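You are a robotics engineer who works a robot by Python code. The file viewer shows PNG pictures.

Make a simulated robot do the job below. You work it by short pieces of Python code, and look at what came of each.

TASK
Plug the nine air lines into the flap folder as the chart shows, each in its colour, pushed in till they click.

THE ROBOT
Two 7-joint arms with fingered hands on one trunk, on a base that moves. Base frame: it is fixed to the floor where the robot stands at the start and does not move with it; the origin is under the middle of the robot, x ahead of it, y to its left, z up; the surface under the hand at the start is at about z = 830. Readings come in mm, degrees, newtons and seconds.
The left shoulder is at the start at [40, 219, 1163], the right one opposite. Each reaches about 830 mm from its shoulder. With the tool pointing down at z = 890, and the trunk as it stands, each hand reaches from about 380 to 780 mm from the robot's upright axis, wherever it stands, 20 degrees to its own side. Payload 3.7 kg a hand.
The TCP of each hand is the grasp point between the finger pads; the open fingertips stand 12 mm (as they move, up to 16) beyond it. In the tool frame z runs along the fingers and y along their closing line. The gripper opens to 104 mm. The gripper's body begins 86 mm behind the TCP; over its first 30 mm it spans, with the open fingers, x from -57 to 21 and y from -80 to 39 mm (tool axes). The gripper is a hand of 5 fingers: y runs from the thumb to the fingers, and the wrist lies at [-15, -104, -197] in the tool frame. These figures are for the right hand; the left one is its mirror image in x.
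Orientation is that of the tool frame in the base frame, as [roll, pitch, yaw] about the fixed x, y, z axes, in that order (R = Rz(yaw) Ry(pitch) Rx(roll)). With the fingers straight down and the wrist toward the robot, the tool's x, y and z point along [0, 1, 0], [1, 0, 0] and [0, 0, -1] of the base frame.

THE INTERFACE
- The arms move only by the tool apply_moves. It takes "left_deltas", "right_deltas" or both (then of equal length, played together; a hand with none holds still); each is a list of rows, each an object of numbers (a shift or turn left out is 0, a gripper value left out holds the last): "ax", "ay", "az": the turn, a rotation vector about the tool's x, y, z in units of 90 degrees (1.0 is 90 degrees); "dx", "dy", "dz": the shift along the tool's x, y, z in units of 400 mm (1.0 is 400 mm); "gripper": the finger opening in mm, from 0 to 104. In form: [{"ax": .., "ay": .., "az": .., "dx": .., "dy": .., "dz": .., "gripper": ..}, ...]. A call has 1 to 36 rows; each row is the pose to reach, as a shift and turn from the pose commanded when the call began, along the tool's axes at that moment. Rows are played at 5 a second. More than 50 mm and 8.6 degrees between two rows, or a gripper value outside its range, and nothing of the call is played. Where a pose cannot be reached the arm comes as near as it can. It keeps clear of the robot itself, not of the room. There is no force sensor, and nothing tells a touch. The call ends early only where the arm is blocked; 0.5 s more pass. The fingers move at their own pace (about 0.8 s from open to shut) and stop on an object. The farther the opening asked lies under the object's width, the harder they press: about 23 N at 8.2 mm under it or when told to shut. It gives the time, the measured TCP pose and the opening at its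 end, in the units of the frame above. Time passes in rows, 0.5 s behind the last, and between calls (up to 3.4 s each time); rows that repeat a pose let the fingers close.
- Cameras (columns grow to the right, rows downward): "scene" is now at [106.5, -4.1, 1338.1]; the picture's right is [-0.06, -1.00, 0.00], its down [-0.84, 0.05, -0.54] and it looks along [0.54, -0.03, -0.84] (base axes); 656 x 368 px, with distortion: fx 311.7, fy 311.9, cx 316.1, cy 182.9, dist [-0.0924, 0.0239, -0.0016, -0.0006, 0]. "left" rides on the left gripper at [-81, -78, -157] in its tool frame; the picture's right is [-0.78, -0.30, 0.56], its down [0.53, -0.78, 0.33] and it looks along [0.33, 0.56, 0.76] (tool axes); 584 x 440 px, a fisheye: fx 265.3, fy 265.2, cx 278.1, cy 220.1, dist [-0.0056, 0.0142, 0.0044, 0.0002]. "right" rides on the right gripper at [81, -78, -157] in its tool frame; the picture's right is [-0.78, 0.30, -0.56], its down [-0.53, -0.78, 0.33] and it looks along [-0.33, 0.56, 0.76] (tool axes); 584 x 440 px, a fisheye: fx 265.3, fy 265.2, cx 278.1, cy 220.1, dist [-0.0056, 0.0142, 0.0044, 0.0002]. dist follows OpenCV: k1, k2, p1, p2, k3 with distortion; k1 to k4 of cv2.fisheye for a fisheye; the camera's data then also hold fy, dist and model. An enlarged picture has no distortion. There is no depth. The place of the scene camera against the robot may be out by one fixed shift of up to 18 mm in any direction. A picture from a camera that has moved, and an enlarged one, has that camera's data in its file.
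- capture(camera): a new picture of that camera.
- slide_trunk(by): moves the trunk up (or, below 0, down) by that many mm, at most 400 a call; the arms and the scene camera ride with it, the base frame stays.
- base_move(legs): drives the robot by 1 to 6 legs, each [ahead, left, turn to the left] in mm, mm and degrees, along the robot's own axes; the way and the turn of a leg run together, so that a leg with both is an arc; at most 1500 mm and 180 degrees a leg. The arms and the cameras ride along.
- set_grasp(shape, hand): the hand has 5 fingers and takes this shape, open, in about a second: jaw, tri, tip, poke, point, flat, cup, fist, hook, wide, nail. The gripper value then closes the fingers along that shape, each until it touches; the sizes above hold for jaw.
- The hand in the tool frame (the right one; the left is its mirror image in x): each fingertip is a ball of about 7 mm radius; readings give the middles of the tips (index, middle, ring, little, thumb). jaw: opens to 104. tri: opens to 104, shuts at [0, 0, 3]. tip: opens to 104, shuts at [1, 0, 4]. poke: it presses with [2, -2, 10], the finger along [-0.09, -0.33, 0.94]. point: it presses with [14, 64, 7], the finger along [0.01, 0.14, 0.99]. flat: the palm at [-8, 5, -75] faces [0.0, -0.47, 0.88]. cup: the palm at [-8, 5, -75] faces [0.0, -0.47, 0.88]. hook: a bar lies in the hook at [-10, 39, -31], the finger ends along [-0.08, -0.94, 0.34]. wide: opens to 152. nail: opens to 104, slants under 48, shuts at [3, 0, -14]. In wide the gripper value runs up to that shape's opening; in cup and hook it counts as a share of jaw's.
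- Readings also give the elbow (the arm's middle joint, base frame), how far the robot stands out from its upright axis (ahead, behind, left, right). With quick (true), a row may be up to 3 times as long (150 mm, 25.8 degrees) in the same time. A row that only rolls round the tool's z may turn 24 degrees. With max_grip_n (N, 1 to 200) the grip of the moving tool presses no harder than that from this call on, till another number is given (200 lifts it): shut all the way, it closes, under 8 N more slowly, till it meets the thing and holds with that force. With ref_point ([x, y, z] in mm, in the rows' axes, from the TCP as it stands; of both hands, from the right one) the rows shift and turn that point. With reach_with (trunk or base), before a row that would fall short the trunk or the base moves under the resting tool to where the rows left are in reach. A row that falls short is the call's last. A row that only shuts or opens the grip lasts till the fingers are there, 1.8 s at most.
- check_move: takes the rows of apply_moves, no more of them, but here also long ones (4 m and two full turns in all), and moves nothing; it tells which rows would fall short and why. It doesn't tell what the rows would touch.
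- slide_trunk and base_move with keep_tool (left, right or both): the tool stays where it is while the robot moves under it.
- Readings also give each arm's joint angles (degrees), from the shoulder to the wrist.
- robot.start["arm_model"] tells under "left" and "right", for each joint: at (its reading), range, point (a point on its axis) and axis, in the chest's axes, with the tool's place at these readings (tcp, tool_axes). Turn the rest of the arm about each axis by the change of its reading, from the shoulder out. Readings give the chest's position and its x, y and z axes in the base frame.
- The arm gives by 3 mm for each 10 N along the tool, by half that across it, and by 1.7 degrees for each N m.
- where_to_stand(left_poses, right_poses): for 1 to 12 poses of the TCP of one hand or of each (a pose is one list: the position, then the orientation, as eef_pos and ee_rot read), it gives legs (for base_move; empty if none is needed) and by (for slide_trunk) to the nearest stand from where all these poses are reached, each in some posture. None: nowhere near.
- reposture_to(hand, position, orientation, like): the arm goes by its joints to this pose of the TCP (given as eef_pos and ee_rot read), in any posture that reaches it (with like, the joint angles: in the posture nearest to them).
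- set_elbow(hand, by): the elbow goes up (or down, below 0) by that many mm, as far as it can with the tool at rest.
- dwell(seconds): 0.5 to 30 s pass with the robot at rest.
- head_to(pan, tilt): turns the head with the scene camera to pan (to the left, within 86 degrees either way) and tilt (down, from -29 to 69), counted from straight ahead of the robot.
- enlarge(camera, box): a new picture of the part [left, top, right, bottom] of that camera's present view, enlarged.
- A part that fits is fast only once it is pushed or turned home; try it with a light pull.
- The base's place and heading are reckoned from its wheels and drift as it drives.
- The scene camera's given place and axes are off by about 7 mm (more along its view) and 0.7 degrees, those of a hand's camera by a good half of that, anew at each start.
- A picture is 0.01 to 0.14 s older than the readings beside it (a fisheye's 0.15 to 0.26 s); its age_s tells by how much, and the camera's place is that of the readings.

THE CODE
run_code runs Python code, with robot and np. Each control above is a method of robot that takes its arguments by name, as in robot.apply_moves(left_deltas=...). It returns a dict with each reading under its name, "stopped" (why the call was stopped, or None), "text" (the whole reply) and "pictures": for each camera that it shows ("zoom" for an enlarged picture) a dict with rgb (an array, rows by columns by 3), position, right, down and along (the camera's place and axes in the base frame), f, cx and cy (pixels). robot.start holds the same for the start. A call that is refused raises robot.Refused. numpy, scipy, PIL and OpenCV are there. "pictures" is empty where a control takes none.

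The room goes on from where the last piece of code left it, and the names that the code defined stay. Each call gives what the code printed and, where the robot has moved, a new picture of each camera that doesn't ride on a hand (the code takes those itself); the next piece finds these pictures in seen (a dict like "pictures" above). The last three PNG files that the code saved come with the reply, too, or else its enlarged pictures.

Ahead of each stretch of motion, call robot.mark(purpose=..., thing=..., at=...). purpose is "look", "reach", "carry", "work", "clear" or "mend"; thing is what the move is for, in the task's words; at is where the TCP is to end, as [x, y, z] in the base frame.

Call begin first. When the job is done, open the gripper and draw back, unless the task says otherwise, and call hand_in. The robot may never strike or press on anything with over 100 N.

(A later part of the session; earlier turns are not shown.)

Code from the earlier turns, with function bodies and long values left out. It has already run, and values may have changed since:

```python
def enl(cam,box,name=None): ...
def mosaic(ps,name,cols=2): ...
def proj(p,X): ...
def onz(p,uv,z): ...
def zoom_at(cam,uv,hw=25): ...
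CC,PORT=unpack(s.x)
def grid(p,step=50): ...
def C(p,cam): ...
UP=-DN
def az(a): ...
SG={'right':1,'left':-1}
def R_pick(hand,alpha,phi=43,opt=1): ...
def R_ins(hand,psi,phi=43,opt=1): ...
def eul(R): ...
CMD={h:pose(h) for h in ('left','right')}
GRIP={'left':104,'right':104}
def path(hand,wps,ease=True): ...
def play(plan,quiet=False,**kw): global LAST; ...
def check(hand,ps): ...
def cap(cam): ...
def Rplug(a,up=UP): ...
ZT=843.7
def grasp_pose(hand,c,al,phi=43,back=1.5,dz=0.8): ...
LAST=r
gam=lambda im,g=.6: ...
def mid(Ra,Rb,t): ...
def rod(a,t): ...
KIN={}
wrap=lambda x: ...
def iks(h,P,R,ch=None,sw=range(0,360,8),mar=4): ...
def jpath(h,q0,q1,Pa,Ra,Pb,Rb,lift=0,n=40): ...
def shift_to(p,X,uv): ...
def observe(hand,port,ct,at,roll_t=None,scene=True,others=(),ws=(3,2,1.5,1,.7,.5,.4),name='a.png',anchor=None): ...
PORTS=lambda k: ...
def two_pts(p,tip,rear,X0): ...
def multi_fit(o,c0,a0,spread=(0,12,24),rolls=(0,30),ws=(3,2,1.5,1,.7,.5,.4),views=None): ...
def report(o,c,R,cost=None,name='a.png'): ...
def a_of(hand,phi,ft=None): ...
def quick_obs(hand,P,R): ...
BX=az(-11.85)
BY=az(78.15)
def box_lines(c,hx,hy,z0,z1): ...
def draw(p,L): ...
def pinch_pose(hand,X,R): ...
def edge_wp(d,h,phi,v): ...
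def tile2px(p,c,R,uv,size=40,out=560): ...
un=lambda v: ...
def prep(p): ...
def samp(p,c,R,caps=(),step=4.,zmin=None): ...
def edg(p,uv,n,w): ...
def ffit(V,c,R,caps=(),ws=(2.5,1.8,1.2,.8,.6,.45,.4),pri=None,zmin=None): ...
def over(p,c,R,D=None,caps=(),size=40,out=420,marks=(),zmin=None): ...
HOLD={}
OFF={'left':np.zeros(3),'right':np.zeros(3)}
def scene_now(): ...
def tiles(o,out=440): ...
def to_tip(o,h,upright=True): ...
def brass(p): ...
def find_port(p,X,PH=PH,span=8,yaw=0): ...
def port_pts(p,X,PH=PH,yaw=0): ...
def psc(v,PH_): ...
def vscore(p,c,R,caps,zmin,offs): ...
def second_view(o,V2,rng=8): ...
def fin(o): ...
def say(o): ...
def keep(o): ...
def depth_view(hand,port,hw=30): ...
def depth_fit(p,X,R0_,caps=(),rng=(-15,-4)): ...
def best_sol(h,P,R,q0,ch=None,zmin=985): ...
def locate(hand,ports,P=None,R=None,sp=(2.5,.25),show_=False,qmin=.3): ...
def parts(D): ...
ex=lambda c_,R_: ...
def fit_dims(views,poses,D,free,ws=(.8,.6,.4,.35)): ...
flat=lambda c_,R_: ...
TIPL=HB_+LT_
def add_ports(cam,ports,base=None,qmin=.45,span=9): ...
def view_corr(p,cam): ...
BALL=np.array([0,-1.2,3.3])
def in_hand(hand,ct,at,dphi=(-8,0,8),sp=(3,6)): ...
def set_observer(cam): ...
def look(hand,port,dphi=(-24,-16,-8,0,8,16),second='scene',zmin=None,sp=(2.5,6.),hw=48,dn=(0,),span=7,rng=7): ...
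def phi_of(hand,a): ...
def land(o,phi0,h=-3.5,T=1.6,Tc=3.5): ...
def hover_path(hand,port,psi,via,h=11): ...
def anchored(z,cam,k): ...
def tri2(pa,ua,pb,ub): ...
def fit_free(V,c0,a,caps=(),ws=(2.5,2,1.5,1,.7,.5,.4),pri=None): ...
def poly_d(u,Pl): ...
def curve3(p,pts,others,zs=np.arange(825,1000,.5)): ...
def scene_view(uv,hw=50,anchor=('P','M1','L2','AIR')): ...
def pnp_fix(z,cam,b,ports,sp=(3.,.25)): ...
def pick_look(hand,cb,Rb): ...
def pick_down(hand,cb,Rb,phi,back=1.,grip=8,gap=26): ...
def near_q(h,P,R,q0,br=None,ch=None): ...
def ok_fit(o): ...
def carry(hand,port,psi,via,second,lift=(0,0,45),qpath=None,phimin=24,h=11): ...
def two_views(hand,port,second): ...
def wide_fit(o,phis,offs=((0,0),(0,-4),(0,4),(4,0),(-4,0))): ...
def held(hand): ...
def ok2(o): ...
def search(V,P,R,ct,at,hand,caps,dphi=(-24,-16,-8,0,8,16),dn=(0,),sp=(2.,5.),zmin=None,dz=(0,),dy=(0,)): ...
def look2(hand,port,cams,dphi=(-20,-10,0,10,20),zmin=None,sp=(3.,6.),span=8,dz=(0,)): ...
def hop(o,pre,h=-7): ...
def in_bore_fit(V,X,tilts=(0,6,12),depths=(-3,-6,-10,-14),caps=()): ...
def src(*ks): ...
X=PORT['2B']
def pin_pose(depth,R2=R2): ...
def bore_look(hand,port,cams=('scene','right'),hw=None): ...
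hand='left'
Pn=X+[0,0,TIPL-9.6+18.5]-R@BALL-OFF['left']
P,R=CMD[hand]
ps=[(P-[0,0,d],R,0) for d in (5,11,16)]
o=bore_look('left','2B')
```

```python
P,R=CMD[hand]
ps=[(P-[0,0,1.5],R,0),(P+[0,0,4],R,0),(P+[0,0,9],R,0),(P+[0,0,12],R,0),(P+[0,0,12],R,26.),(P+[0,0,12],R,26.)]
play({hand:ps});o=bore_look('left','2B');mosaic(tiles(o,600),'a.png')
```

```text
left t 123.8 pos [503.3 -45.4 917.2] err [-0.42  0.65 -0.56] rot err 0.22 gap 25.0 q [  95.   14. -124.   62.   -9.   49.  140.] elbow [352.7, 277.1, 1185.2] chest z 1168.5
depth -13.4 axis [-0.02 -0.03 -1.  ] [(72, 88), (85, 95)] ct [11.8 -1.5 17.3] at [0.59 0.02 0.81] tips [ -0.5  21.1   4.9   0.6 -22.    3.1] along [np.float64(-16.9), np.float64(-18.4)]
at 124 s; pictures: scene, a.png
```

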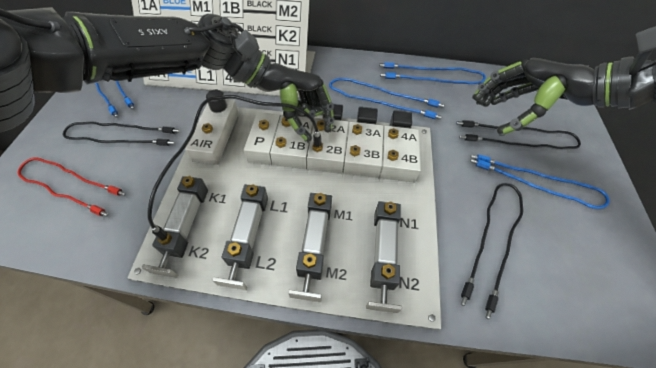

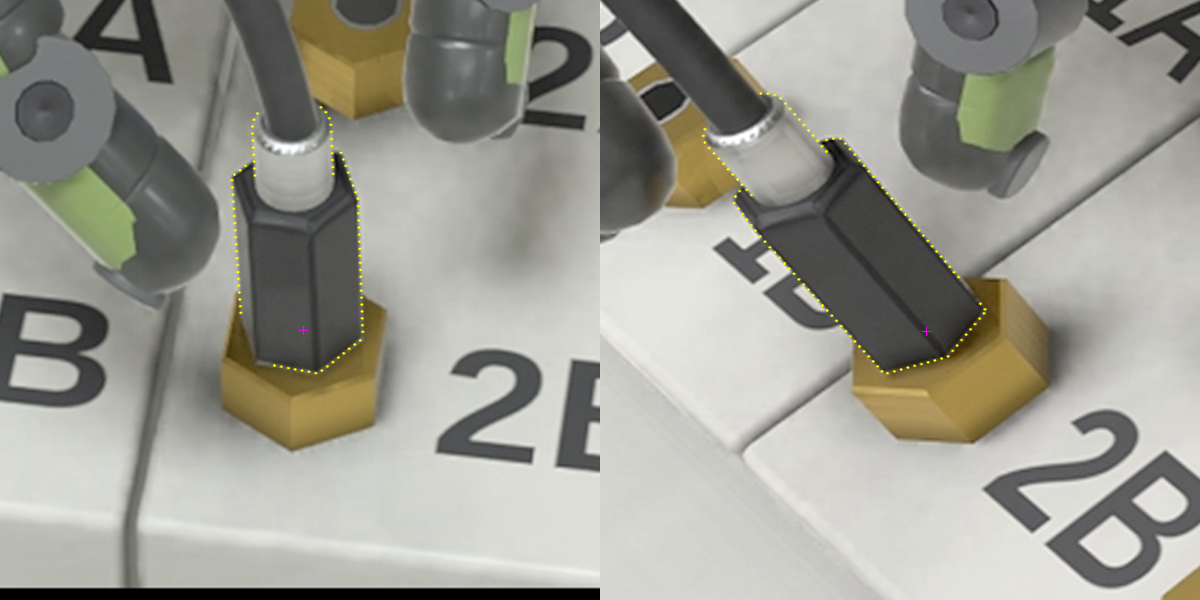

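```python
def seat(port,cams,hw=None,show_=True):
    X=PORTS(port);V=[];qs=[]
    for cam in cams:
        b=cap(cam);z=zoom_at(cam,proj(C(b,cam),X+[0,0,12]),hw or (36 if cam=='scene' else 34))
        p=prep(C(z,cam));uv,q=find_port(p,X,span=10);qs.append(round(q,2));V.append(shift_to(p,X,uv) if q>.25 else p)
    c,Rr,s_,cost=in_bore_fit(V,X,tilts=(0,),depths=(-8,-11,-14));tip=c+Rr[:,0]*TIPL-X
    print(port,'tip',tip.round(1),'axis',Rr[:,0].round(2),cost,qs)
    return [over(v,c,Rr,marks=[X],out=440,size=26,zmin=X[2]) for v in V]
tl=seat('2B',('scene','right','left'))+seat('K2',('scene','right'))
mosaic(tl,'a.png',3)
```

```text
2B tip [ -0.2  -0.1 -13.3] axis [-0.02 -0.03 -1.  ] [(79, 98), (86, 100), (36, 169)] [0.46, 0.53, 0.06]
K2 tip [ -0.2   0.3 -13.9] axis [-0.02  0.01 -1.  ] [(97, 110), (62, 71)] [0.48, 0.54]
at 124 s; pictures: a.png
```

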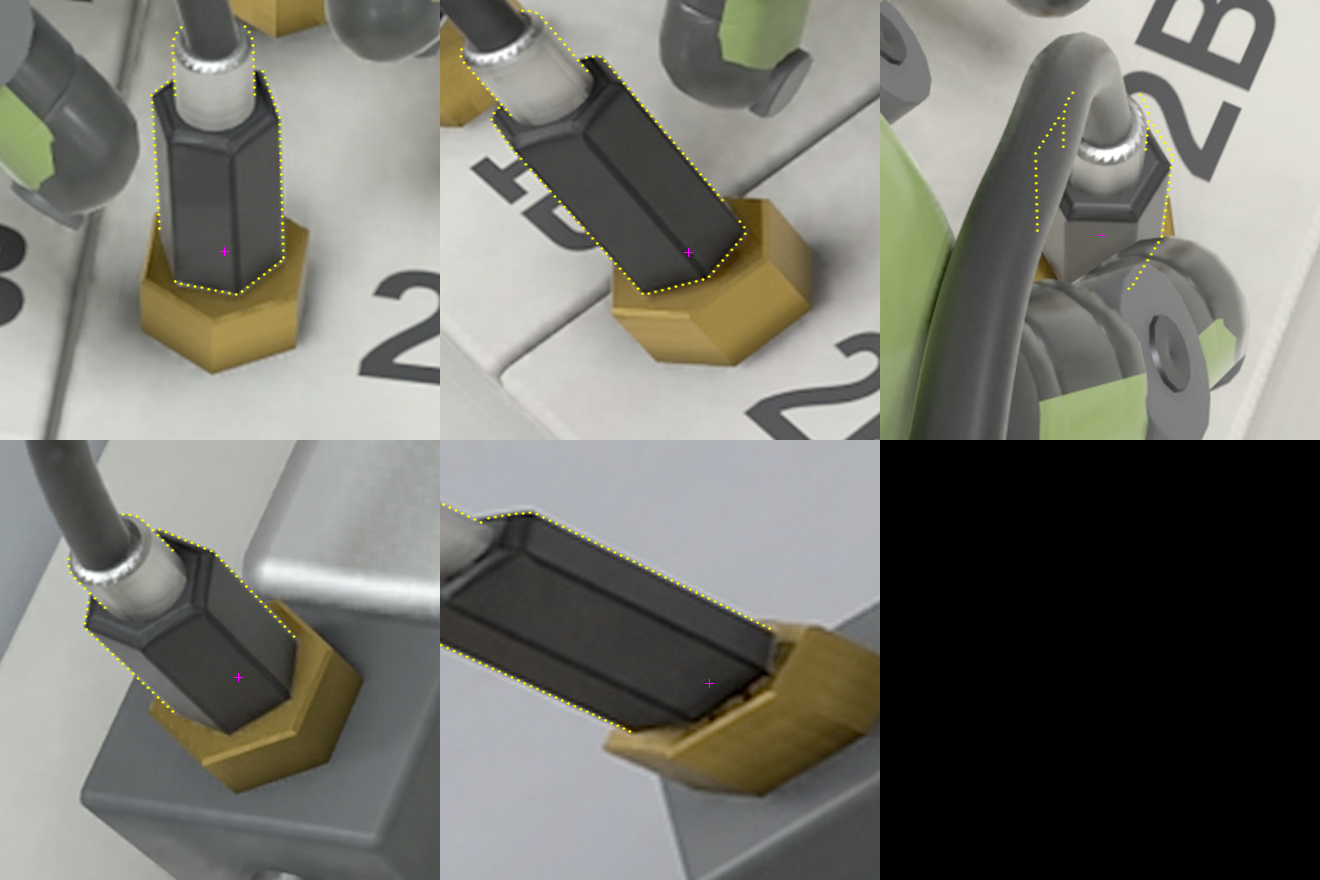

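```python
DONE={'K2','2B'}
a=enl('scene',[130,60,370,195]);b=enl('right',[0,100,220,266]);c_=enl('scene',[40,100,200,190]);d=cap('left')
mosaic([grid(dict(rgb=gam(a['rgb'],.7))),grid(dict(rgb=gam(b['rgb'],.7))),grid(dict(rgb=gam(c_['rgb'],.7))),gam(d['rgb'],.7)],'a.png',2)
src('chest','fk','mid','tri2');print(KIN['left']['rg'],KIN['right']['rg'],KIN['left']['d'].max(),KIN['left']['S'])
```

```text
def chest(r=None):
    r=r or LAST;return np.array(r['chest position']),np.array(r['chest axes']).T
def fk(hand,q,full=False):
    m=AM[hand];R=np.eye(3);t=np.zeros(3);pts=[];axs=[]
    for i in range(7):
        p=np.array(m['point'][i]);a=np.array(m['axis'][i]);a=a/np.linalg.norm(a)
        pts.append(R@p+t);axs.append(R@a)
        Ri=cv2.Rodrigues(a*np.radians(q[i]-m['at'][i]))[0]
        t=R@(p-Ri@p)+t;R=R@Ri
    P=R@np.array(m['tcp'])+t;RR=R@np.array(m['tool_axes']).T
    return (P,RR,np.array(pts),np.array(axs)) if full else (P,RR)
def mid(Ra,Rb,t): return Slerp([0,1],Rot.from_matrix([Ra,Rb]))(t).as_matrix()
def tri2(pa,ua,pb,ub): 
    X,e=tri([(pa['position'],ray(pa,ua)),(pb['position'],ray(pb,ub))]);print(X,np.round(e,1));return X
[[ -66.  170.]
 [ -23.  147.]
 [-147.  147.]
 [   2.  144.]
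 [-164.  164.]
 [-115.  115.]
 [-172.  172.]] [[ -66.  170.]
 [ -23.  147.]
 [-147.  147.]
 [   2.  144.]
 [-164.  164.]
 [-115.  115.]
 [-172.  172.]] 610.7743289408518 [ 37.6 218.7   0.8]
at 124 s; pictures: a.png
```

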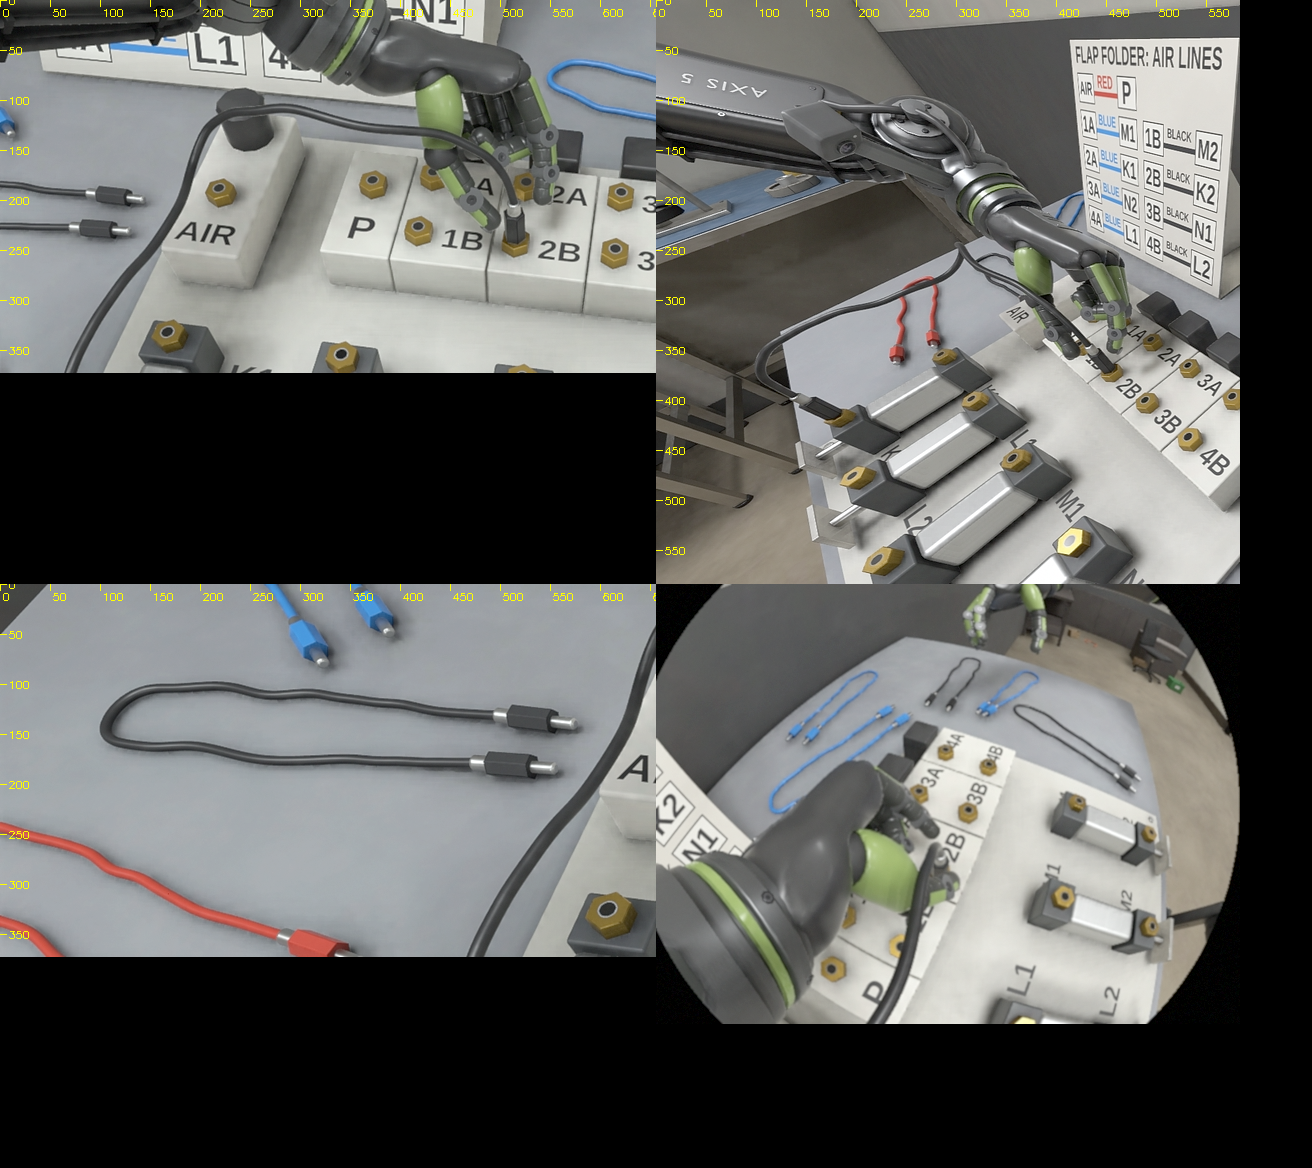

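```python
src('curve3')
pa=prep(C(a,'scene'));pb=prep(C(b,'right'))
ps_=[(513,200),(500,168),(475,145),(440,132),(400,128),(350,122),(300,110),(260,106),(225,112),(200,130),(186,165),(170,205),(140,252),(105,295),(80,345)]
pr_=np.array([(1085,352),(1065,330),(1035,305),(1005,287),(978,270),(965,255),(961,246),(957,262),(945,278),(915,290),(870,303),(830,315),(795,328),(772,345),(761,368),(765,388),(795,400)])-[656,0]
print(curve3(pa,ps_,[(pb,pr_)],zs=np.arange(880,1060,.5)))
```

```text
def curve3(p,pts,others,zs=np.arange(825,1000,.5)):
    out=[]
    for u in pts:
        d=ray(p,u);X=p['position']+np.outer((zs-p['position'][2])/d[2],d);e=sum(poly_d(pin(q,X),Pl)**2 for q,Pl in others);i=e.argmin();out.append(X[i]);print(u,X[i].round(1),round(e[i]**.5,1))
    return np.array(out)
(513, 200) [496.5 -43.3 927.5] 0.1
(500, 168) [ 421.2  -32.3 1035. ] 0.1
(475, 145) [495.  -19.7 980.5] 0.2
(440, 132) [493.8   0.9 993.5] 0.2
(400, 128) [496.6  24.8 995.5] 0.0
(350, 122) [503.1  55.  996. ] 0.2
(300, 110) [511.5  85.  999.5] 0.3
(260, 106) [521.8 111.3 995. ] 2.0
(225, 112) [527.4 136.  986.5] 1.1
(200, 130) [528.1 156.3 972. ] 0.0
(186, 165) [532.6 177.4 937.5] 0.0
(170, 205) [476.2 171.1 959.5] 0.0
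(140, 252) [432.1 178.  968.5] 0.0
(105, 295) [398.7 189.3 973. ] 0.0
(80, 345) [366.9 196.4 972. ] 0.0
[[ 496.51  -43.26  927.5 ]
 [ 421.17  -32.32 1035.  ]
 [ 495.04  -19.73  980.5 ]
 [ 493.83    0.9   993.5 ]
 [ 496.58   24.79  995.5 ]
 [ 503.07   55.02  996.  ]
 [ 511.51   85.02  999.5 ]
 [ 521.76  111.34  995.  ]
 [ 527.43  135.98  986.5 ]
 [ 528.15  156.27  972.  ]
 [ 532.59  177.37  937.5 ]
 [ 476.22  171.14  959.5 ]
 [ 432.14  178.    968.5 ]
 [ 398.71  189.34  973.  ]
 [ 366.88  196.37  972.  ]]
at 124 s; pictures: none, as the robot has not moved
```

```python
from scipy import ndimage
from scipy.spatial import cKDTree
ARCH={'2B':np.array([[501,-43,897],[499,-43,927],[496,-36,960],[495,-20,981],[494,1,993],[497,25,996],[503,55,997],[511,85,999],[521,111,995],[524,136,988],[518,156,980],[500,168,972],[470,172,968],[432,178,969],[399,189,973],[367,196,972],[340,206,960],[328,213,930],[326,215,897]],float)}
def dense(Pl,st=5):
    Pl=np.array(Pl,float);s=np.r_[0,np.cumsum(np.linalg.norm(np.diff(Pl,axis=0),axis=1))];t=np.arange(0,s[-1],st);return np.array([np.interp(t,s,Pl[:,i]) for i in range(3)]).T
print('arch length',len(dense(ARCH['2B']))*5)
GX,GY=np.meshgrid(np.arange(100,1000,4.),np.arange(-700,700,4.),indexing='ij');HM=np.full(GX.shape,823.4)
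def hbox(o,u0,u1,v0,v1,z):
    u=(GX-o[0])*BX[0]+(GY-o[1])*BX[1];v=(GX-o[0])*BY[0]+(GY-o[1])*BY[1];m=(u>=u0)&(u<=u1)&(v>=v0)&(v<=v1);HM[m]=np.maximum(HM[m],z)
hbox(PORT['2B'],-300,190,-205,265,830)
hbox(PORT['2B'],-22,80,-180,142,874)
for k in '1234': hbox(PORT[k+'A'],25,65,-24,12,889)
hbox(PORT['AIR'],-50,90,-32,32,874);HM[np.hypot(GX-625,GY-160)<20]=912
for k in 'KLMN': hbox(PORT[k+'2'],-15,125,-19,19,874);hbox(PORT[k+'2'],-52,-40,-24,24,872)
for k,p_ in PORT.items(): HM[np.hypot(GX-p_[0],GY-p_[1])<11]=885
ca,cb_=np.array([818,395.]),np.array([690,-18.]);e_=un(cb_-ca);n_=np.array([-e_[1],e_[0]]);uu=(GX-ca[0])*e_[0]+(GY-ca[1])*e_[1];vv=(GX-ca[0])*n_[0]+(GY-ca[1])*n_[1]
m=(uu>-5)&(uu<np.linalg.norm(cb_-ca)+5)&(vv>0)&(vv<180);HM[m]=np.minimum(823+vv[m]*6,1180)
GZ=np.arange(800,1300,4.);SDF=ndimage.distance_transform_edt(GZ[None,None,:]>HM[...,None]).astype(np.float32)*4-2
def sdf(X): return ndimage.map_coordinates(SDF,((X-[100,-700,800])/4).T,order=1,mode='nearest')
def seg(a,b,r0,r1=None,n=None):
    a,b=np.array(a,float),np.array(b,float);n=n or max(2,int(np.linalg.norm(b-a)/r0)+1);return [np.r_[a+(b-a)*t,r0+((r1 or r0)-r0)*t] for t in np.linspace(0,1,n)]
def hand_model(hand,g=10):
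    h=g/2+3
    S=seg((1,h+12,-16),(3,h+26,-42),9)+seg((3,h+26,-42),(8,25,-88),11)+seg((0,-h-14,-18),(0,-h-26,-42),10)+seg((0,-h-26,-42),(0,-45,-85),13,17)
    for x,z_ in((-10,0),(-28,-5),(-46,-10)): S+=seg((x*.85,-2,-59+z_),(x,30,-50+z_),9)+seg((x,30,-50+z_),(x,22,-92+z_),11)
    for x in(-36,-16,2): S+=seg((x,12,-100),(x*.6-6,-45,-132),21)
    S+=seg((-15,-55,-140),(-15,-80,-170),38,42)+[np.r_[-15,-104,-197,55]]+[np.r_[84,-84,-168,24]]+seg((70,-90,-175),(20,-100,-190),12)
    S=np.array(S);S[:,0]*=SG[hand];return S
def clear(hand,P,R,g=10,skip=(),E=None):
    S=hand_model(hand,g);X=P+S[:,:3]@R.T;r=S[:,3]
    if E is not None:
        W=P+R@KIN[hand]['wt'];X=np.vstack([X,[W+(E-W)*t for t in np.linspace(.15,1,7)]]);r=np.r_[r,[52]*7]
    hard=(sdf(X)-r).min()
    pl=[PORTS(k)+[0,0,z_] for k in DONE if k not in skip for z_ in(8,18,28,36)]
    plug=(cKDTree(pl).query(X)[0]-r-7).min() if pl else 99
    A=[dense(v) for k,v in ARCH.items() if k not in skip];A=np.vstack(A) if A else np.zeros((1,3))
    d=np.linalg.norm(A[:,None]-X[None],axis=2)-r-3
    return hard,plug,d.min(),int((d.min(1)<0).sum()*5)
def stand(x,y,th=0,dz=0): return np.array([x,y,1168.+dz]),rod(UP,np.radians(th))
def feas(hand,P,R,ch=None,zmin=985,mar=8):
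    sol=[s for s in iks(hand,P,R,ch,sw=range(0,360,10),mar=mar) if s[1][2]>zmin];return sol
def fmap(hand,kind,X,opt,stands,angs=range(-180,180,15),phi=43):
    print(hand,kind,np.round(X),'A' if opt==1 else 'B');print(' '*16+''.join('%5d'%a for a in angs))
    pos=[]
    for a_ in angs:
        R=(R_ins if kind=='ins' else R_pick)(hand,a_,phi,opt);pos.append((np.array(X)+([0,0,12] if kind=='ins' else 0)-R@BALL,R))
    for s in stands: print('%-16s'%str(s)+''.join('%5d'%len(feas(hand,P,R,stand(*s))) for P,R in pos))
    cl=np.array([clear(hand,P,R) for P,R in pos])
    for i,nm in enumerate(('hard','plugs','arch','arch len')): print('%-16s'%nm+''.join('%5d'%min(v,99) for v in cl[:,i]))
import time;t0=time.time()
SS=[(0,0,0),(100,0,0),(140,200,-12)]
fmap('left','ins',PORT['1B'],1,SS);fmap('left','ins',PORT['1B'],-1,SS);fmap('left','pick',[570,296,830],-1,SS);fmap('left','pick',[570,296,830],1,SS);print(time.time()-t0)
```

```text
arch length 535
left ins [515.  25. 885.] A
                 -180 -165 -150 -135 -120 -105  -90  -75  -60  -45  -30  -15    0   15   30   45   60   75   90  105  120  135  150  165
(0, 0, 0)           0    0    0    0    0    0    7   18   15   13   14   12    9    7    8   11   14   12    6    0    0    0    0    0
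(100, 0, 0)         0    0    0    0    4    8   15   14   12   13   14    9    7    7    8   14    8    4    2    0    0    0    0    0
(140, 200, -12)     0    0    0    1   10   17   13   13   15   13   10    8    8   10    8    0    0    0    0    0    0    0    0    0
hard                7  -22   -8    4   19   14   18   19   20   20   19   19   19   18   19   18   18   18   18   18   18   19   19   19
plugs              41   47   54   60   66   71   69   63   57   50   44   35   22   11    4    2    6   18   16    5    1    7   17   29
arch               21   15    8    2   -7  -15  -15  -20  -22   -1   -8    0   -6   -8   -7  -11  -11   -2    3  -11   -7    6   20   27
arch len            0    0    0    0   40   60   80   99   99   25   40    0   25   30   45   85   70   45    0   40   35    0    0    0
left ins [515.  25. 885.] B
                 -180 -165 -150 -135 -120 -105  -90  -75  -60  -45  -30  -15    0   15   30   45   60   75   90  105  120  135  150  165
(0, 0, 0)           0    0   26   12    9   15    9    5    4    6    8    9    4    2    0    0    0    0    0    0    0    0    0    0
(100, 0, 0)        17   15   11    9   10   10    6    5    4    4    6    4    2    0    0    0    0    0    0    0    0    0    0   10
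(140, 200, -12)    17   10   10   16   10    5    4    5    4    2    0    0    0    0    0    0    0    0    0    0    0    0    0   19
hard                5    5   11   16   14   19   19   20   20   20   20   20   19   19   19   19   19   19   10    9  -10  -30  -19    2
plugs              40   46   53   59   65   70   69   63   57   50   43   34   22   12    2    2    6   -7   -8  -13    0    9   17   28
arch               42   44   23   -5  -34  -19   -7    5   14   24   32   33   21    6   -9  -10    2   -7   -7  -12    2   10   19   31
arch len            0    0    0   30   80   99   99    0    0    0    0    0    0    0   35   35    0   60   60   70    0    0    0    0
left pick [570 296 830] B
                 -180 -165 -150 -135 -120 -105  -90  -75  -60  -45  -30  -15    0   15   30   45   60   75   90  105  120  135  150  165
(0, 0, 0)           0    0    0    0    0    0    0    0    0   21   22   21   16   12    8    6    6    9   10   11   14   28    0    0
(100, 0, 0)         0    0    0    0    0    0    0    5   12   16   15   15   15   11    6    5    5    6    8    8    6    4    4    2
(140, 200, -12)     2    0    2    6    7    6   10   13   13   11   10    8    5    5    5    5    6    4    4    4    2    4    2    2
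hard                0    0   12   12   12   12   12   12   12   12   12   12   12   12   12    1   -4   11   11    2    6    4    4   12
plugs              99   99   99   99   99   99   99   99   99   99   99   99   99   94   49   30   54   69   99   99   99   99   99   99
arch               99   99   99   99   99   99   99   99   99   99   99   99   99   91   52   33   -2  -28  -39  -40  -38    4   45   85
arch len            0    0    0    0    0    0    0    0    0    0    0    0    0    0    0    0   35   99   99   99   99    0    0    0
left pick [570 296 830] A
                 -180 -165 -150 -135 -120 -105  -90  -75  -60  -45  -30  -15    0   15   30   45   60   75   90  105  120  135  150  165
(0, 0, 0)           0    0    0    0    0   31   19   23   12    5    4    3    6    6    5    6    6    0    0    0    0    0    0    0
(100, 0, 0)         0    0   19   19   16   18   15   17    9    5    3    2    5    4    4    4    2    2    0    0    0    0    0    0
(140, 200, -12)    16   14   14    9    7    9    6    4    3    2    1    2    2    4    2    2    4    2    2    2    2    6    9   14
hard               11   11   11   11   11   11   11   11   11   11   11   11   11   11    8    3   -9  -18  -23  -14  -12   -4    7   11
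plugs              99   99   99   99   99   99   99   99   99   77   41   28   47   85   99   99   99   99   99   99   99   99   99   99
arch               99   99   99   99   99   99   99   99   99   74   29  -12  -45  -42  -23  -28    9   51   80   90   99   99   99   99
arch len            0    0    0    0    0    0    0    0    0    0    0   75   99   99   99   99    0    0    0    0    0    0    0    0
9.578486919403076
at 124 s; pictures: none, as the robot has not moved
```

```python
s=cap('scene');sc=C(s,'scene')
a=enl('scene',[0,220,300,368]);b=enl('scene',[280,250,490,368]);r_=cap('right');c_=enl('right',[0,150,220,400])
mosaic([grid(dict(rgb=gam(x['rgb'],.55))) for x in (a,b,c_,r_)],'a.png',2)
for u,z_ in (((150,307),0),((468,360),0),((0,264),823.4),((130,287),823.4),((440,341),823.4),((580,367),823.4),((315,333),300),((250,366),300),((380,366),300)): print(u,z_,onz(sc,np.array(u,float),z_).round())
print(robot.start['text'][:1500])
```

```text
(150, 307) 0 [402. 667.   0.]
(468, 360) 0 [ 128. -610.    0.]
(0, 264) 823.4 [310. 546. 823.]
(130, 287) 823.4 [262. 287. 823.]
(440, 341) 823.4 [ 153. -213.  823.]
(580, 367) 823.4 [  95. -421.  823.]
(315, 333) 300 [238. -22. 300.]
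(250, 366) 300 [156. 176. 300.]
(380, 366) 300 [ 133. -209.  300.]
time: 0.0
left_eef_pos: [447.7, 200.1, 1131.9]
left_ee_rot: [-179.9, -0.1, 90.0]
left_finger_gap: 103.7
left_shape: jaw
left_fingertips: [[-7.0, 57.6, 2.8], [11.4, 59.1, 4.6], [28.3, 60.0, -0.5], [42.6, 56.5, -19.4], [0.4, -58.5, 2.0]]
left_joint angles: [85.1, 46.6, -47.4, 118.9, 69.2, -110.4, 58.0]
left_elbow: [268.1, 439.3, 1157.4]
right_eef_pos: [414.8, -99.4, 1076.9]
right_ee_rot: [-179.8, 0.0, 90.1]
right_finger_gap: 103.5
right_shape: jaw
right_fingertips: [[5.3, 58.2, 2.8], [-11.4, 59.2, 3.5], [-28.2, 58.8, 0.0], [-43.1, 56.8, -18.3], [0.2, -58.7, 1.8]]
right_joint angles: [93.5, 37.1, -68.8, 127.2, 68.3, -105.0, 82.3]
right_elbow: [304.0, -395.7, 1190.6]
trunk travel left (down, up): [-400.0, 71.0]
robot x, y, heading: [-2.8, -1.3, 0.0]
stands out: [524.0, 343.0, 516.0, 466.0]
chest position: [2.8, 1.0, 1162.5]
chest axes: [[1.0, 0.0, -0.0021], [0.0, 1.0, -0.0004], [0.0021, 0.0004, 1.0]]
head pan, tilt: [-3.2, 57.3]
at 124 s; pictures: a.png
```

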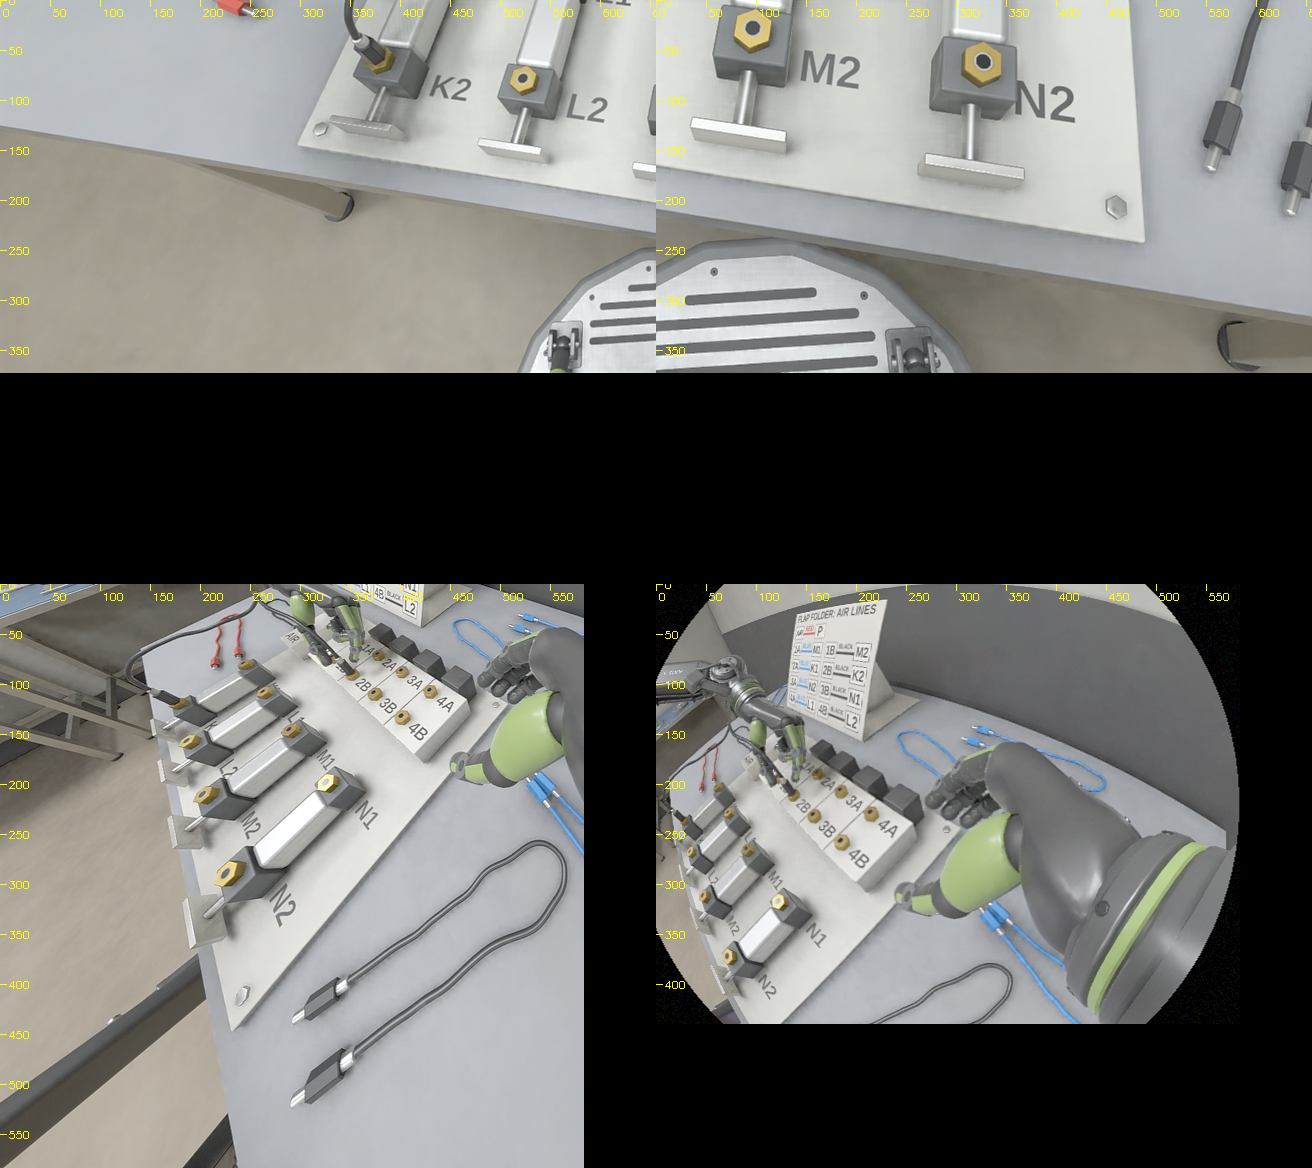

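```python
def find_plug(c0,al,cam='scene',anchor=('P','M1','L2','AIR'),rng=8,dal=(-12,0,12),z=None,zs=.3,p=None,hw=None):
    c0=np.array([c0[0],c0[1],z or ZT])
    if p is None:
        b=cap(cam);zz=zoom_at(cam,proj(C(b,cam),c0),hw or (50 if cam=='scene' else 42));p=prep(pnp_fix(zz,cam,b,anchor) if anchor else C(zz,cam))
    pri=lambda c_,R_:np.array([(c_[2]-c0[2])/zs,R_[2,0]/.04]);out=[]
    for d in dal:
        a=az(al+d);y=np.cross(UP,a)
        for i in np.arange(-rng,rng+.1,4):
            for j in np.arange(-rng,rng+.1,4): out.append(ffit([p],c0+a*i+y*j,Rplug(a),ws=(2.5,1.5,.8),pri=pri))
    out.sort(key=lambda x:-x[2])
    c,Rr,s_,cost=max([ffit([p],c,Rr@rod(np.array([1.,0,0]),np.radians(ro)),ws=(1,.7,.5,.4),pri=pri) for c,Rr,_,_ in out[:3] for ro in(0,20,40)],key=lambda x:x[2])
    print('plug',c.round(1),'az %.1f'%eul(Rr)[2],'pitch %.1f'%eul(Rr)[1],cost);return c,Rr,over(p,c,Rr,out=400,size=45),p
def sweep(hand,ps,skip=(),held_=False):
    cl=np.array([clear(hand,P+OFF[hand],R,g or 0,skip) for P,R,g in ps]);A=[dense(v) for k,v in ARCH.items() if k not in skip];A=np.vstack(A) if A else np.zeros((1,3));tp=[]
    for P,R,g in ps:
        h=(g or 0)/2+7;T=[P+R@np.array([0,s*h,3.]) for s in(-1,1)]
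        if held_: ct,at=HOLD[hand];T+=[P+R@(ct+at*s) for s in(-20,0,22)]
        tp.append(cKDTree(A).query(T)[0].min()-10)
    f=lambda v:' '.join('%d'%min(x,99) for x in v)
    print('hard ',f(cl[:,0]));print('plugs',f(cl[:,1]));print('arch ',f(cl[:,2]));print('tips ',f(tp))
cb,Rb,im,p_=find_plug((570,296),-102);cb2,Rb2,im2,_=find_plug((610,288),-102,p=p_)
mosaic([im,im2],'a.png')
hand='left';P,R=CMD[hand];R1=R_pick('left',-90,42)
wps=[(P+[26,15,22],R,26,20),(np.array([550,5,1020.]),mid(R,R1,.35),26),(np.array([490,125,1045.]),R1,26)]
ps=path(hand,wps);print(len(ps),check(hand,ps));sweep(hand,ps)
```

```text
scene tied to ['P', 'M1', 'L2', 'AIR'] [-0.03 -0.19  0.14  0.01 -0.04 -0.  ]
plug [575.  290.4 830.1] az -99.0 pitch -0.3 [(76, 95)]
plug [610.5 285.2 830.1] az -102.4 pitch -0.4 [(68, 91)]
10 left hand would fall short: row 9, 10 (row 9: joint 3, 7 at its end (1 is at the shoulder); short by 17.0 mm and 5.0 degrees; another posture of the arm reaches the last pose; with reach_with the robot looks for a place from which the rows are in reach)
left 
hard  48 60 88 99 99 99 99 99 99 99
plugs 29 45 72 99 99 99 99 99 99 99
arch  17 23 16 23 35 31 34 45 47 56
tips  11 23 25 23 30 21 20 28 31 40
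at 124 s; pictures: scene, a.png
```

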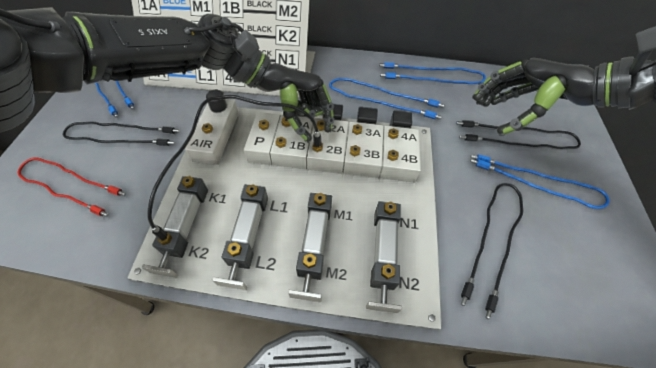

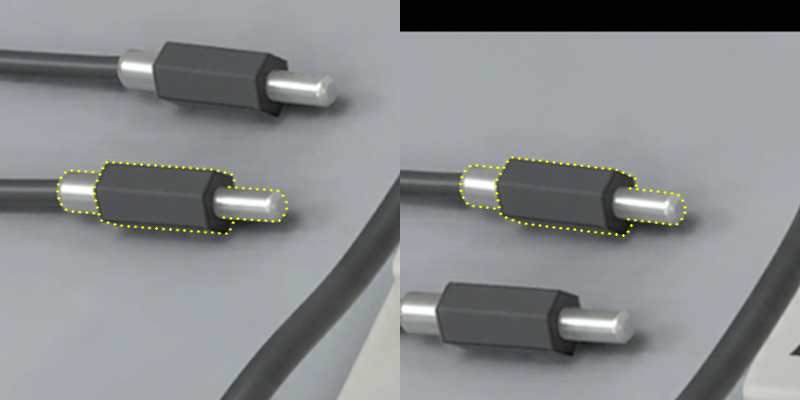

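```python
SL=stand(140,200,-12)
def sols(hand,P,R,ch=None,zmin=985,st=20):
    for q,E in sorted([s for s in iks(hand,P,R,ch,sw=range(0,360,st),mar=6) if s[1][2]>zmin],key=lambda s:(np.sign(s[0][5]),s[1][2])): print('  ',q.round(),E.round())
Pg,Rg=grasp_pose('left',cb,-99,42)
print('pick');sols('left',Pg,Rg,SL)
for psi in(-120,-105):
    Ri=R_ins('left',psi);print('ins',psi);sols('left',PORT['1B']+[0,0,30]-Ri@BALL,Ri,SL)
print('pre-ride');sols('left',np.array([490,125,1045.]),R1)
print(LAST['left_joint angles'])
```

```text
pick
   [ 10.  67. -40. 120.  46. -26.  67.] [ 321.  678. 1037.]
   [ 57.  74. -95. 120.  14. -16. 111.] [ 372.  679. 1108.]
   [  10.   67.  -40.  120. -134.   26. -112.] [ 321.  678. 1037.]
ins -120
   [  65.    0.  -61.   55.  110. -109. -155.] [ 503.  330. 1042.]
   [  73.    3.  -79.   55.  127. -100. -160.] [ 520.  342. 1079.]
   [ 65.   0. -61.  55. -70. 109.  25.] [ 503.  330. 1042.]
   [ 73.   3. -79.  55. -53. 100.  20.] [ 520.  342. 1079.]
   [ 82.   4. -98.  55. -37.  93.  13.] [ 529.  341. 1121.]
   [  90.    1. -116.   55.  -19.   89.    5.] [ 530.  328. 1161.]
   [  97.   -4. -134.   55.   -1.   87.   -4.] [ 522.  305. 1196.]
ins -105
   [  52.    3.  -45.   71.   97. -104. -138.] [478. 355. 987.]
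   [  61.   10.  -63.   71.  113.  -93. -142.] [ 505.  383. 1026.]
   [  72.   13.  -81.   71.  129.  -83. -148.] [ 526.  396. 1076.]
   [  84.   13. -101.   71.  147.  -75. -157.] [ 537.  392. 1131.]
   [ 52.   3. -45.  71. -83. 104.  42.] [478. 355. 987.]
   [ 61.  10. -63.  71. -67.  93.  38.] [ 505.  383. 1026.]
   [ 72.  13. -81.  71. -51.  83.  32.] [ 526.  396. 1076.]
   [  84.   13. -101.   71.  -33.   75.   23.] [ 537.  392. 1131.]
   [  94.    9. -119.   71.  -13.   70.   12.] [ 538.  373. 1183.]
   [ 103.    2. -137.   71.    7.   69.   -1.] [ 528.  340. 1227.]
pre-ride
   [ 39.  38. -18. 118.  62. -80.  58.] [216. 406. 985.]
   [ 50.  52. -36. 118.  68. -64.  66.] [ 206.  460. 1052.]
   [ 74.  63. -69. 118.  74. -47.  73.] [ 198.  489. 1133.]
   [ 111.   62. -112.  118.   78.  -30.   79.] [ 196.  488. 1220.]
   [-45. 128.  36. 118.  78. -13.  90.] [ 197.  459. 1302.]
   [  39.   38.  -18.  118. -118.   80. -122.] [216. 406. 985.]
   [  50.   52.  -36.  118. -112.   64. -114.] [ 206.  460. 1052.]
   [  74.   63.  -69.  118. -106.   47. -107.] [ 198.  489. 1133.]
   [ 111.   62. -112.  118. -102.   30. -101.] [ 196.  488. 1220.]
   [ -45.  128.   36.  118. -102.   13.  -90.] [ 197.  459. 1302.]
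[95.1, 13.7, -123.8, 62.0, -9.2, 49.2, 139.9]
at 124 s; pictures: none, as the robot has not moved
```

```python
def curq(h): return np.array(LAST[h+'_joint angles'])
def plan_from(hand,P,R,g,wps):
    c0,g0=CMD[hand],GRIP[hand];CMD[hand]=(np.array(P,float),R);GRIP[hand]=g
    try: return path(hand,wps)
    finally: CMD[hand],GRIP[hand]=c0,g0
hand='left';P,R=CMD[hand];q0=curq(hand)
Pa=np.array([552,-8,985.]);qa=near_q(hand,Pa,R,q0)
for Pb,al in (((450,200,1045.),-95),((470,170,1045.),-105),((430,190,1045.),-87)):
    Pb=np.array(Pb);Rb_=R_pick(hand,al,42);qb=near_q(hand,Pb,Rb_,np.array([75,55,-105,105,15,-10,110.]));print(qa.round(),qb.round())
    wps=[(P+[24,14,20],R,24,20),(Pa,R,24)]+jpath(hand,qa,qb,Pa,R,Pb,Rb_,lift=30)
    ps=path(hand,wps);print(len(ps),check(hand,ps));sweep(hand,ps)
```

```text
[  98.   11. -123.   44.   -8.   67.  141.] [ 87.  79. -84. 119. 100. -40.  45.]
19 left hand would fall short: row 17 (row 17: joint 3 at its end (1 is at the shoulder); short by 30.0 mm and 5.0 degrees; another posture of the arm reaches the last pose; with reach_with the robot looks for a place from which the rows are in reach)
left 
hard  48 63 75 74 74 71 70 69 71 74 82 94 99 99 99 99 99 99 99
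plugs 29 48 85 99 99 99 99 99 99 99 99 99 99 99 99 99 99 99 99
arch  17 23 33 42 53 67 81 95 99 99 99 99 99 99 99 99 96 92 80
tips  11 24 36 42 53 68 85 99 99 99 99 99 99 99 99 92 79 74 65
[  98.   11. -123.   44.   -8.   67.  141.] [ 91.  70. -89. 110. 112. -41.  30.]
19 left hand would fall short: row 18, 19 (row 18: joint 3, 7 at its end (1 is at the shoulder); short by 24.0 mm and 3.0 degrees; another posture of the arm reaches the last pose; with reach_with the robot looks for a place from which the rows are in reach)
left 
hard  48 64 75 73 71 67 63 61 59 61 65 74 81 97 99 99 99 99 99
plugs 29 49 87 99 99 99 99 99 99 99 99 99 99 99 99 99 99 99 99
arch  17 23 33 45 58 75 91 99 99 99 99 99 99 99 99 94 79 76 70
tips  11 25 36 44 57 75 96 99 99 99 99 99 99 99 99 88 63 57 59
[  98.   11. -123.   44.   -8.   67.  141.] [ 90.  82. -88. 129.  81. -39.  69.]
17 every row is in reach
left 
hard  49 67 74 75 77 77 79 83 90 99 99 99 99 99 99 99 99
plugs 29 51 92 99 99 99 99 99 99 99 99 99 99 99 99 99 99
arch  18 23 35 43 53 67 80 92 99 99 99 99 99 99 99 91 74
tips  12 27 37 42 53 68 85 99 99 99 99 99 99 94 86 78 60
at 124 s; pictures: scene
```

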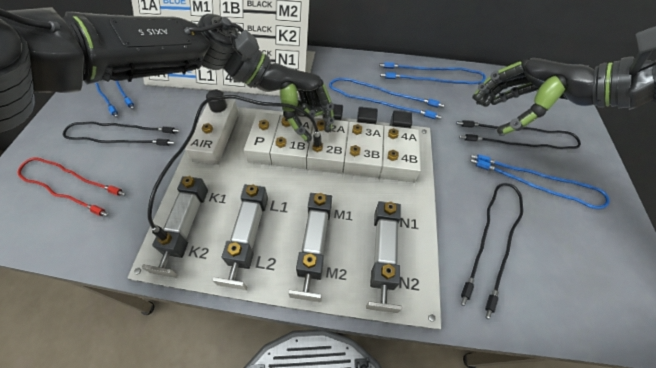

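```python
hand='left';P,R=CMD[hand]
Pa=np.array([558,12,985.]);Ra=R_pick(hand,-135,40)
sols(hand,Pa,Ra,SL)
ps=path(hand,[(P+[24,14,20],R,24,20),(Pa,Ra,24)]);t=check(hand,ps);print(t);sweep(hand,ps)
if 'every row' in t:
    robot.mark(purpose='clear',thing='black air line in port 2B',at=list(Pa));play({hand:ps})
```

```text
[ 52.  15. -47. 100.  65. -70.  41.] [483. 423. 988.]
   [ 65.  24. -65. 100.  74. -55.  47.] [ 512.  458. 1049.]
   [ 80.  27. -85. 100.  84. -39.  51.] [ 529.  472. 1122.]
   [  97.   26. -106.  100.   96.  -23.   51.] [ 533.  464. 1197.]
   [ 111.   19. -126.  100.  131.   -9.   28.] [ 523.  435. 1267.]
   [  52.   15.  -47.  100. -115.   70. -139.] [483. 423. 988.]
   [  65.   24.  -65.  100. -106.   55. -133.] [ 512.  458. 1049.]
   [  80.   27.  -85.  100.  -96.   39. -129.] [ 529.  472. 1122.]
   [  97.   26. -106.  100.  -84.   23. -129.] [ 533.  464. 1197.]
   [ 111.   19. -126.  100.  -49.    9. -152.] [ 523.  435. 1267.]
every row is in reach
left 
hard  48 59 80 90
plugs 28 44 73 99
arch  17 22 21 29
tips  11 23 37 37
left t 125.1 pos [556.4  13.9 985.3] err [-1.6  1.9  0.3] rot err 0.36 gap 26.6 q [ 103.   22. -125.   64.   -7.   48.  149.] elbow [335.9, 323.1, 1223.0] chest z 1167.2
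at 125 s; pictures: scene
```

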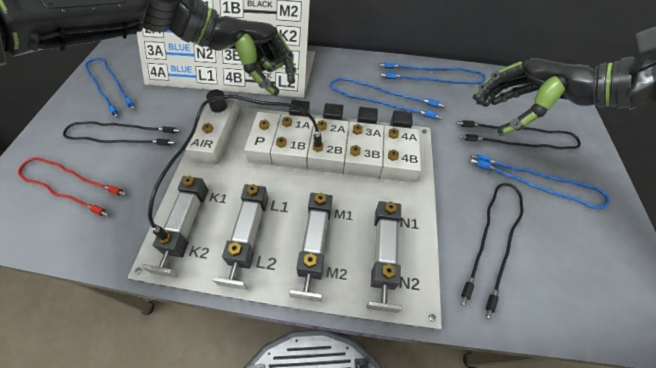

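```python
hand='left';P,R=CMD[hand];q0=curq(hand)
Ph=Pg+[0,0,45];sols(hand,Ph,Rg)
for al_mid in (None,):
    wps=[(np.array([590,150,990.]),mid(R,Rg,.5),22),(np.array([582,270,940.]),Rg,22),(Ph,Rg,22,30)]
    ps=path(hand,wps);print(len(ps),check(hand,ps));sweep(hand,ps)
    q=q0
    for p in ps:
        q=near_q(hand,p[0],p[1],q);print(q.round())
```

```text
[  54.   -0.   59.   65.   10. -104.  -34.] [302. 233. 990.]
   [ 41.  45. -27.  65.  96. -63.  -4.] [ 203.  435. 1004.]
   [  63.   -4.   76.   65.   -9. -104.  -46.] [ 326.  213. 1030.]
   [ 50.  53. -52.  65. 114. -52.  -8.] [ 205.  461. 1048.]
   [  74.   -5.   94.   65.  -28. -101.  -57.] [ 344.  208. 1078.]
   [ 67.  57. -82.  65. 137. -43. -16.] [ 215.  472. 1097.]
   [ 84.  -3. 112.  65. -46. -94. -66.] [ 355.  220. 1127.]
   [ 93.   2. 129.  65. -63. -85. -72.] [ 356.  246. 1171.]
   [ 74.  -5.  94.  65. 152. 101. 123.] [ 344.  208. 1078.]
   [ 67.  57. -82.  65. -43.  43. 164.] [ 215.  472. 1097.]
   [ 84.  -3. 112.  65. 134.  94. 114.] [ 355.  220. 1127.]
   [  85.   55. -115.   65.  -15.   37.  148.] [ 233.  468. 1145.]
   [ 93.   2. 129.  65. 117.  85. 108.] [ 356.  246. 1171.]
9 every row is in reach
left 
hard  93 80 81 72 65 81 96 85 60
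plugs 99 99 99 99 99 99 99 99 99
arch  25 25 37 51 73 99 99 99 99
tips  37 31 35 47 68 97 99 99 99
[ 104.   26. -128.   64.   -5.   47.  149.]
[ 105.   31. -129.   66.   -5.   46.  150.]
[ 106.   35. -130.   66.   -5.   45.  151.]
[ 106.   40. -132.   68.   -5.   42.  151.]
[ 106.   45. -133.   71.   -5.   39.  151.]
[ 105.   50. -134.   72.   -5.   36.  150.]
[ 102.   53. -133.   72.   -4.   34.  148.]
[ 100.   52. -136.   69.    3.   35.  140.]
[  97.   50. -138.   65.   10.   37.  134.]
at 125 s; pictures: scene
```

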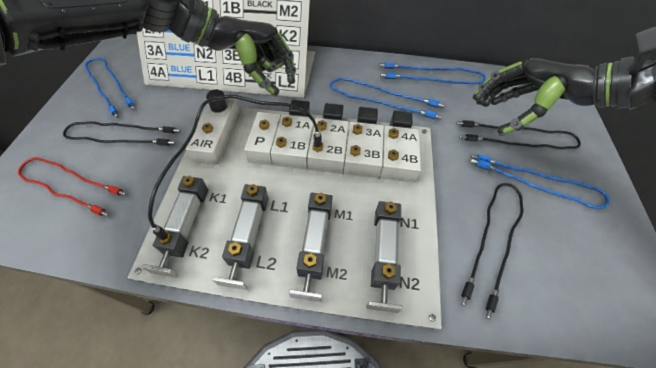

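```python
robot.mark(purpose='reach',thing='black air line plug for 1B',at=list(Pg))
play({hand:ps})
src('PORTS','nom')
r=robot.base_move(legs=[[140,200,-12]],keep_tool='left');LAST=r;print(r['text'])
```

```text
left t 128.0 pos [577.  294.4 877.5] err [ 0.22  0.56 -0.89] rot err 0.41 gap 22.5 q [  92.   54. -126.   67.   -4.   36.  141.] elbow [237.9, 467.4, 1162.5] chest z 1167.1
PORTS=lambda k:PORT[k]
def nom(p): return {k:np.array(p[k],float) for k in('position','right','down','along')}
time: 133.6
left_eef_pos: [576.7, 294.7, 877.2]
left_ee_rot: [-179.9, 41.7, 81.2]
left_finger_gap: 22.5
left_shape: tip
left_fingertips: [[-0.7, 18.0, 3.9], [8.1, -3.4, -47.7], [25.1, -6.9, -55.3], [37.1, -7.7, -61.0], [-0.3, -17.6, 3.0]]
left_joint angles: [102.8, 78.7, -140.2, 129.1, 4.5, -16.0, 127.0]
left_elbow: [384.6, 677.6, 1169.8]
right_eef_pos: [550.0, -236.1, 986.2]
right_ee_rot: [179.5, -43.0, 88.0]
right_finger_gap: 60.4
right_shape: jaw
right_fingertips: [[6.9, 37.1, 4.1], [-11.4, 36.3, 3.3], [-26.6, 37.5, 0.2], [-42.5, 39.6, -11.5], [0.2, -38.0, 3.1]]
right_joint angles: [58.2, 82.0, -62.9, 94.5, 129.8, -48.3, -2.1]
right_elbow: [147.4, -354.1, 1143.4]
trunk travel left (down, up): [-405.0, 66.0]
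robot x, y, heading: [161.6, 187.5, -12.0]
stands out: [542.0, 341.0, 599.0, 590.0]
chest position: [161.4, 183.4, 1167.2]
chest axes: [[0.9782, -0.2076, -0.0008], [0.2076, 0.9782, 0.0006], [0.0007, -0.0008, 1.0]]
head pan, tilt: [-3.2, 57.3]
at 134 s; pictures: scene
```

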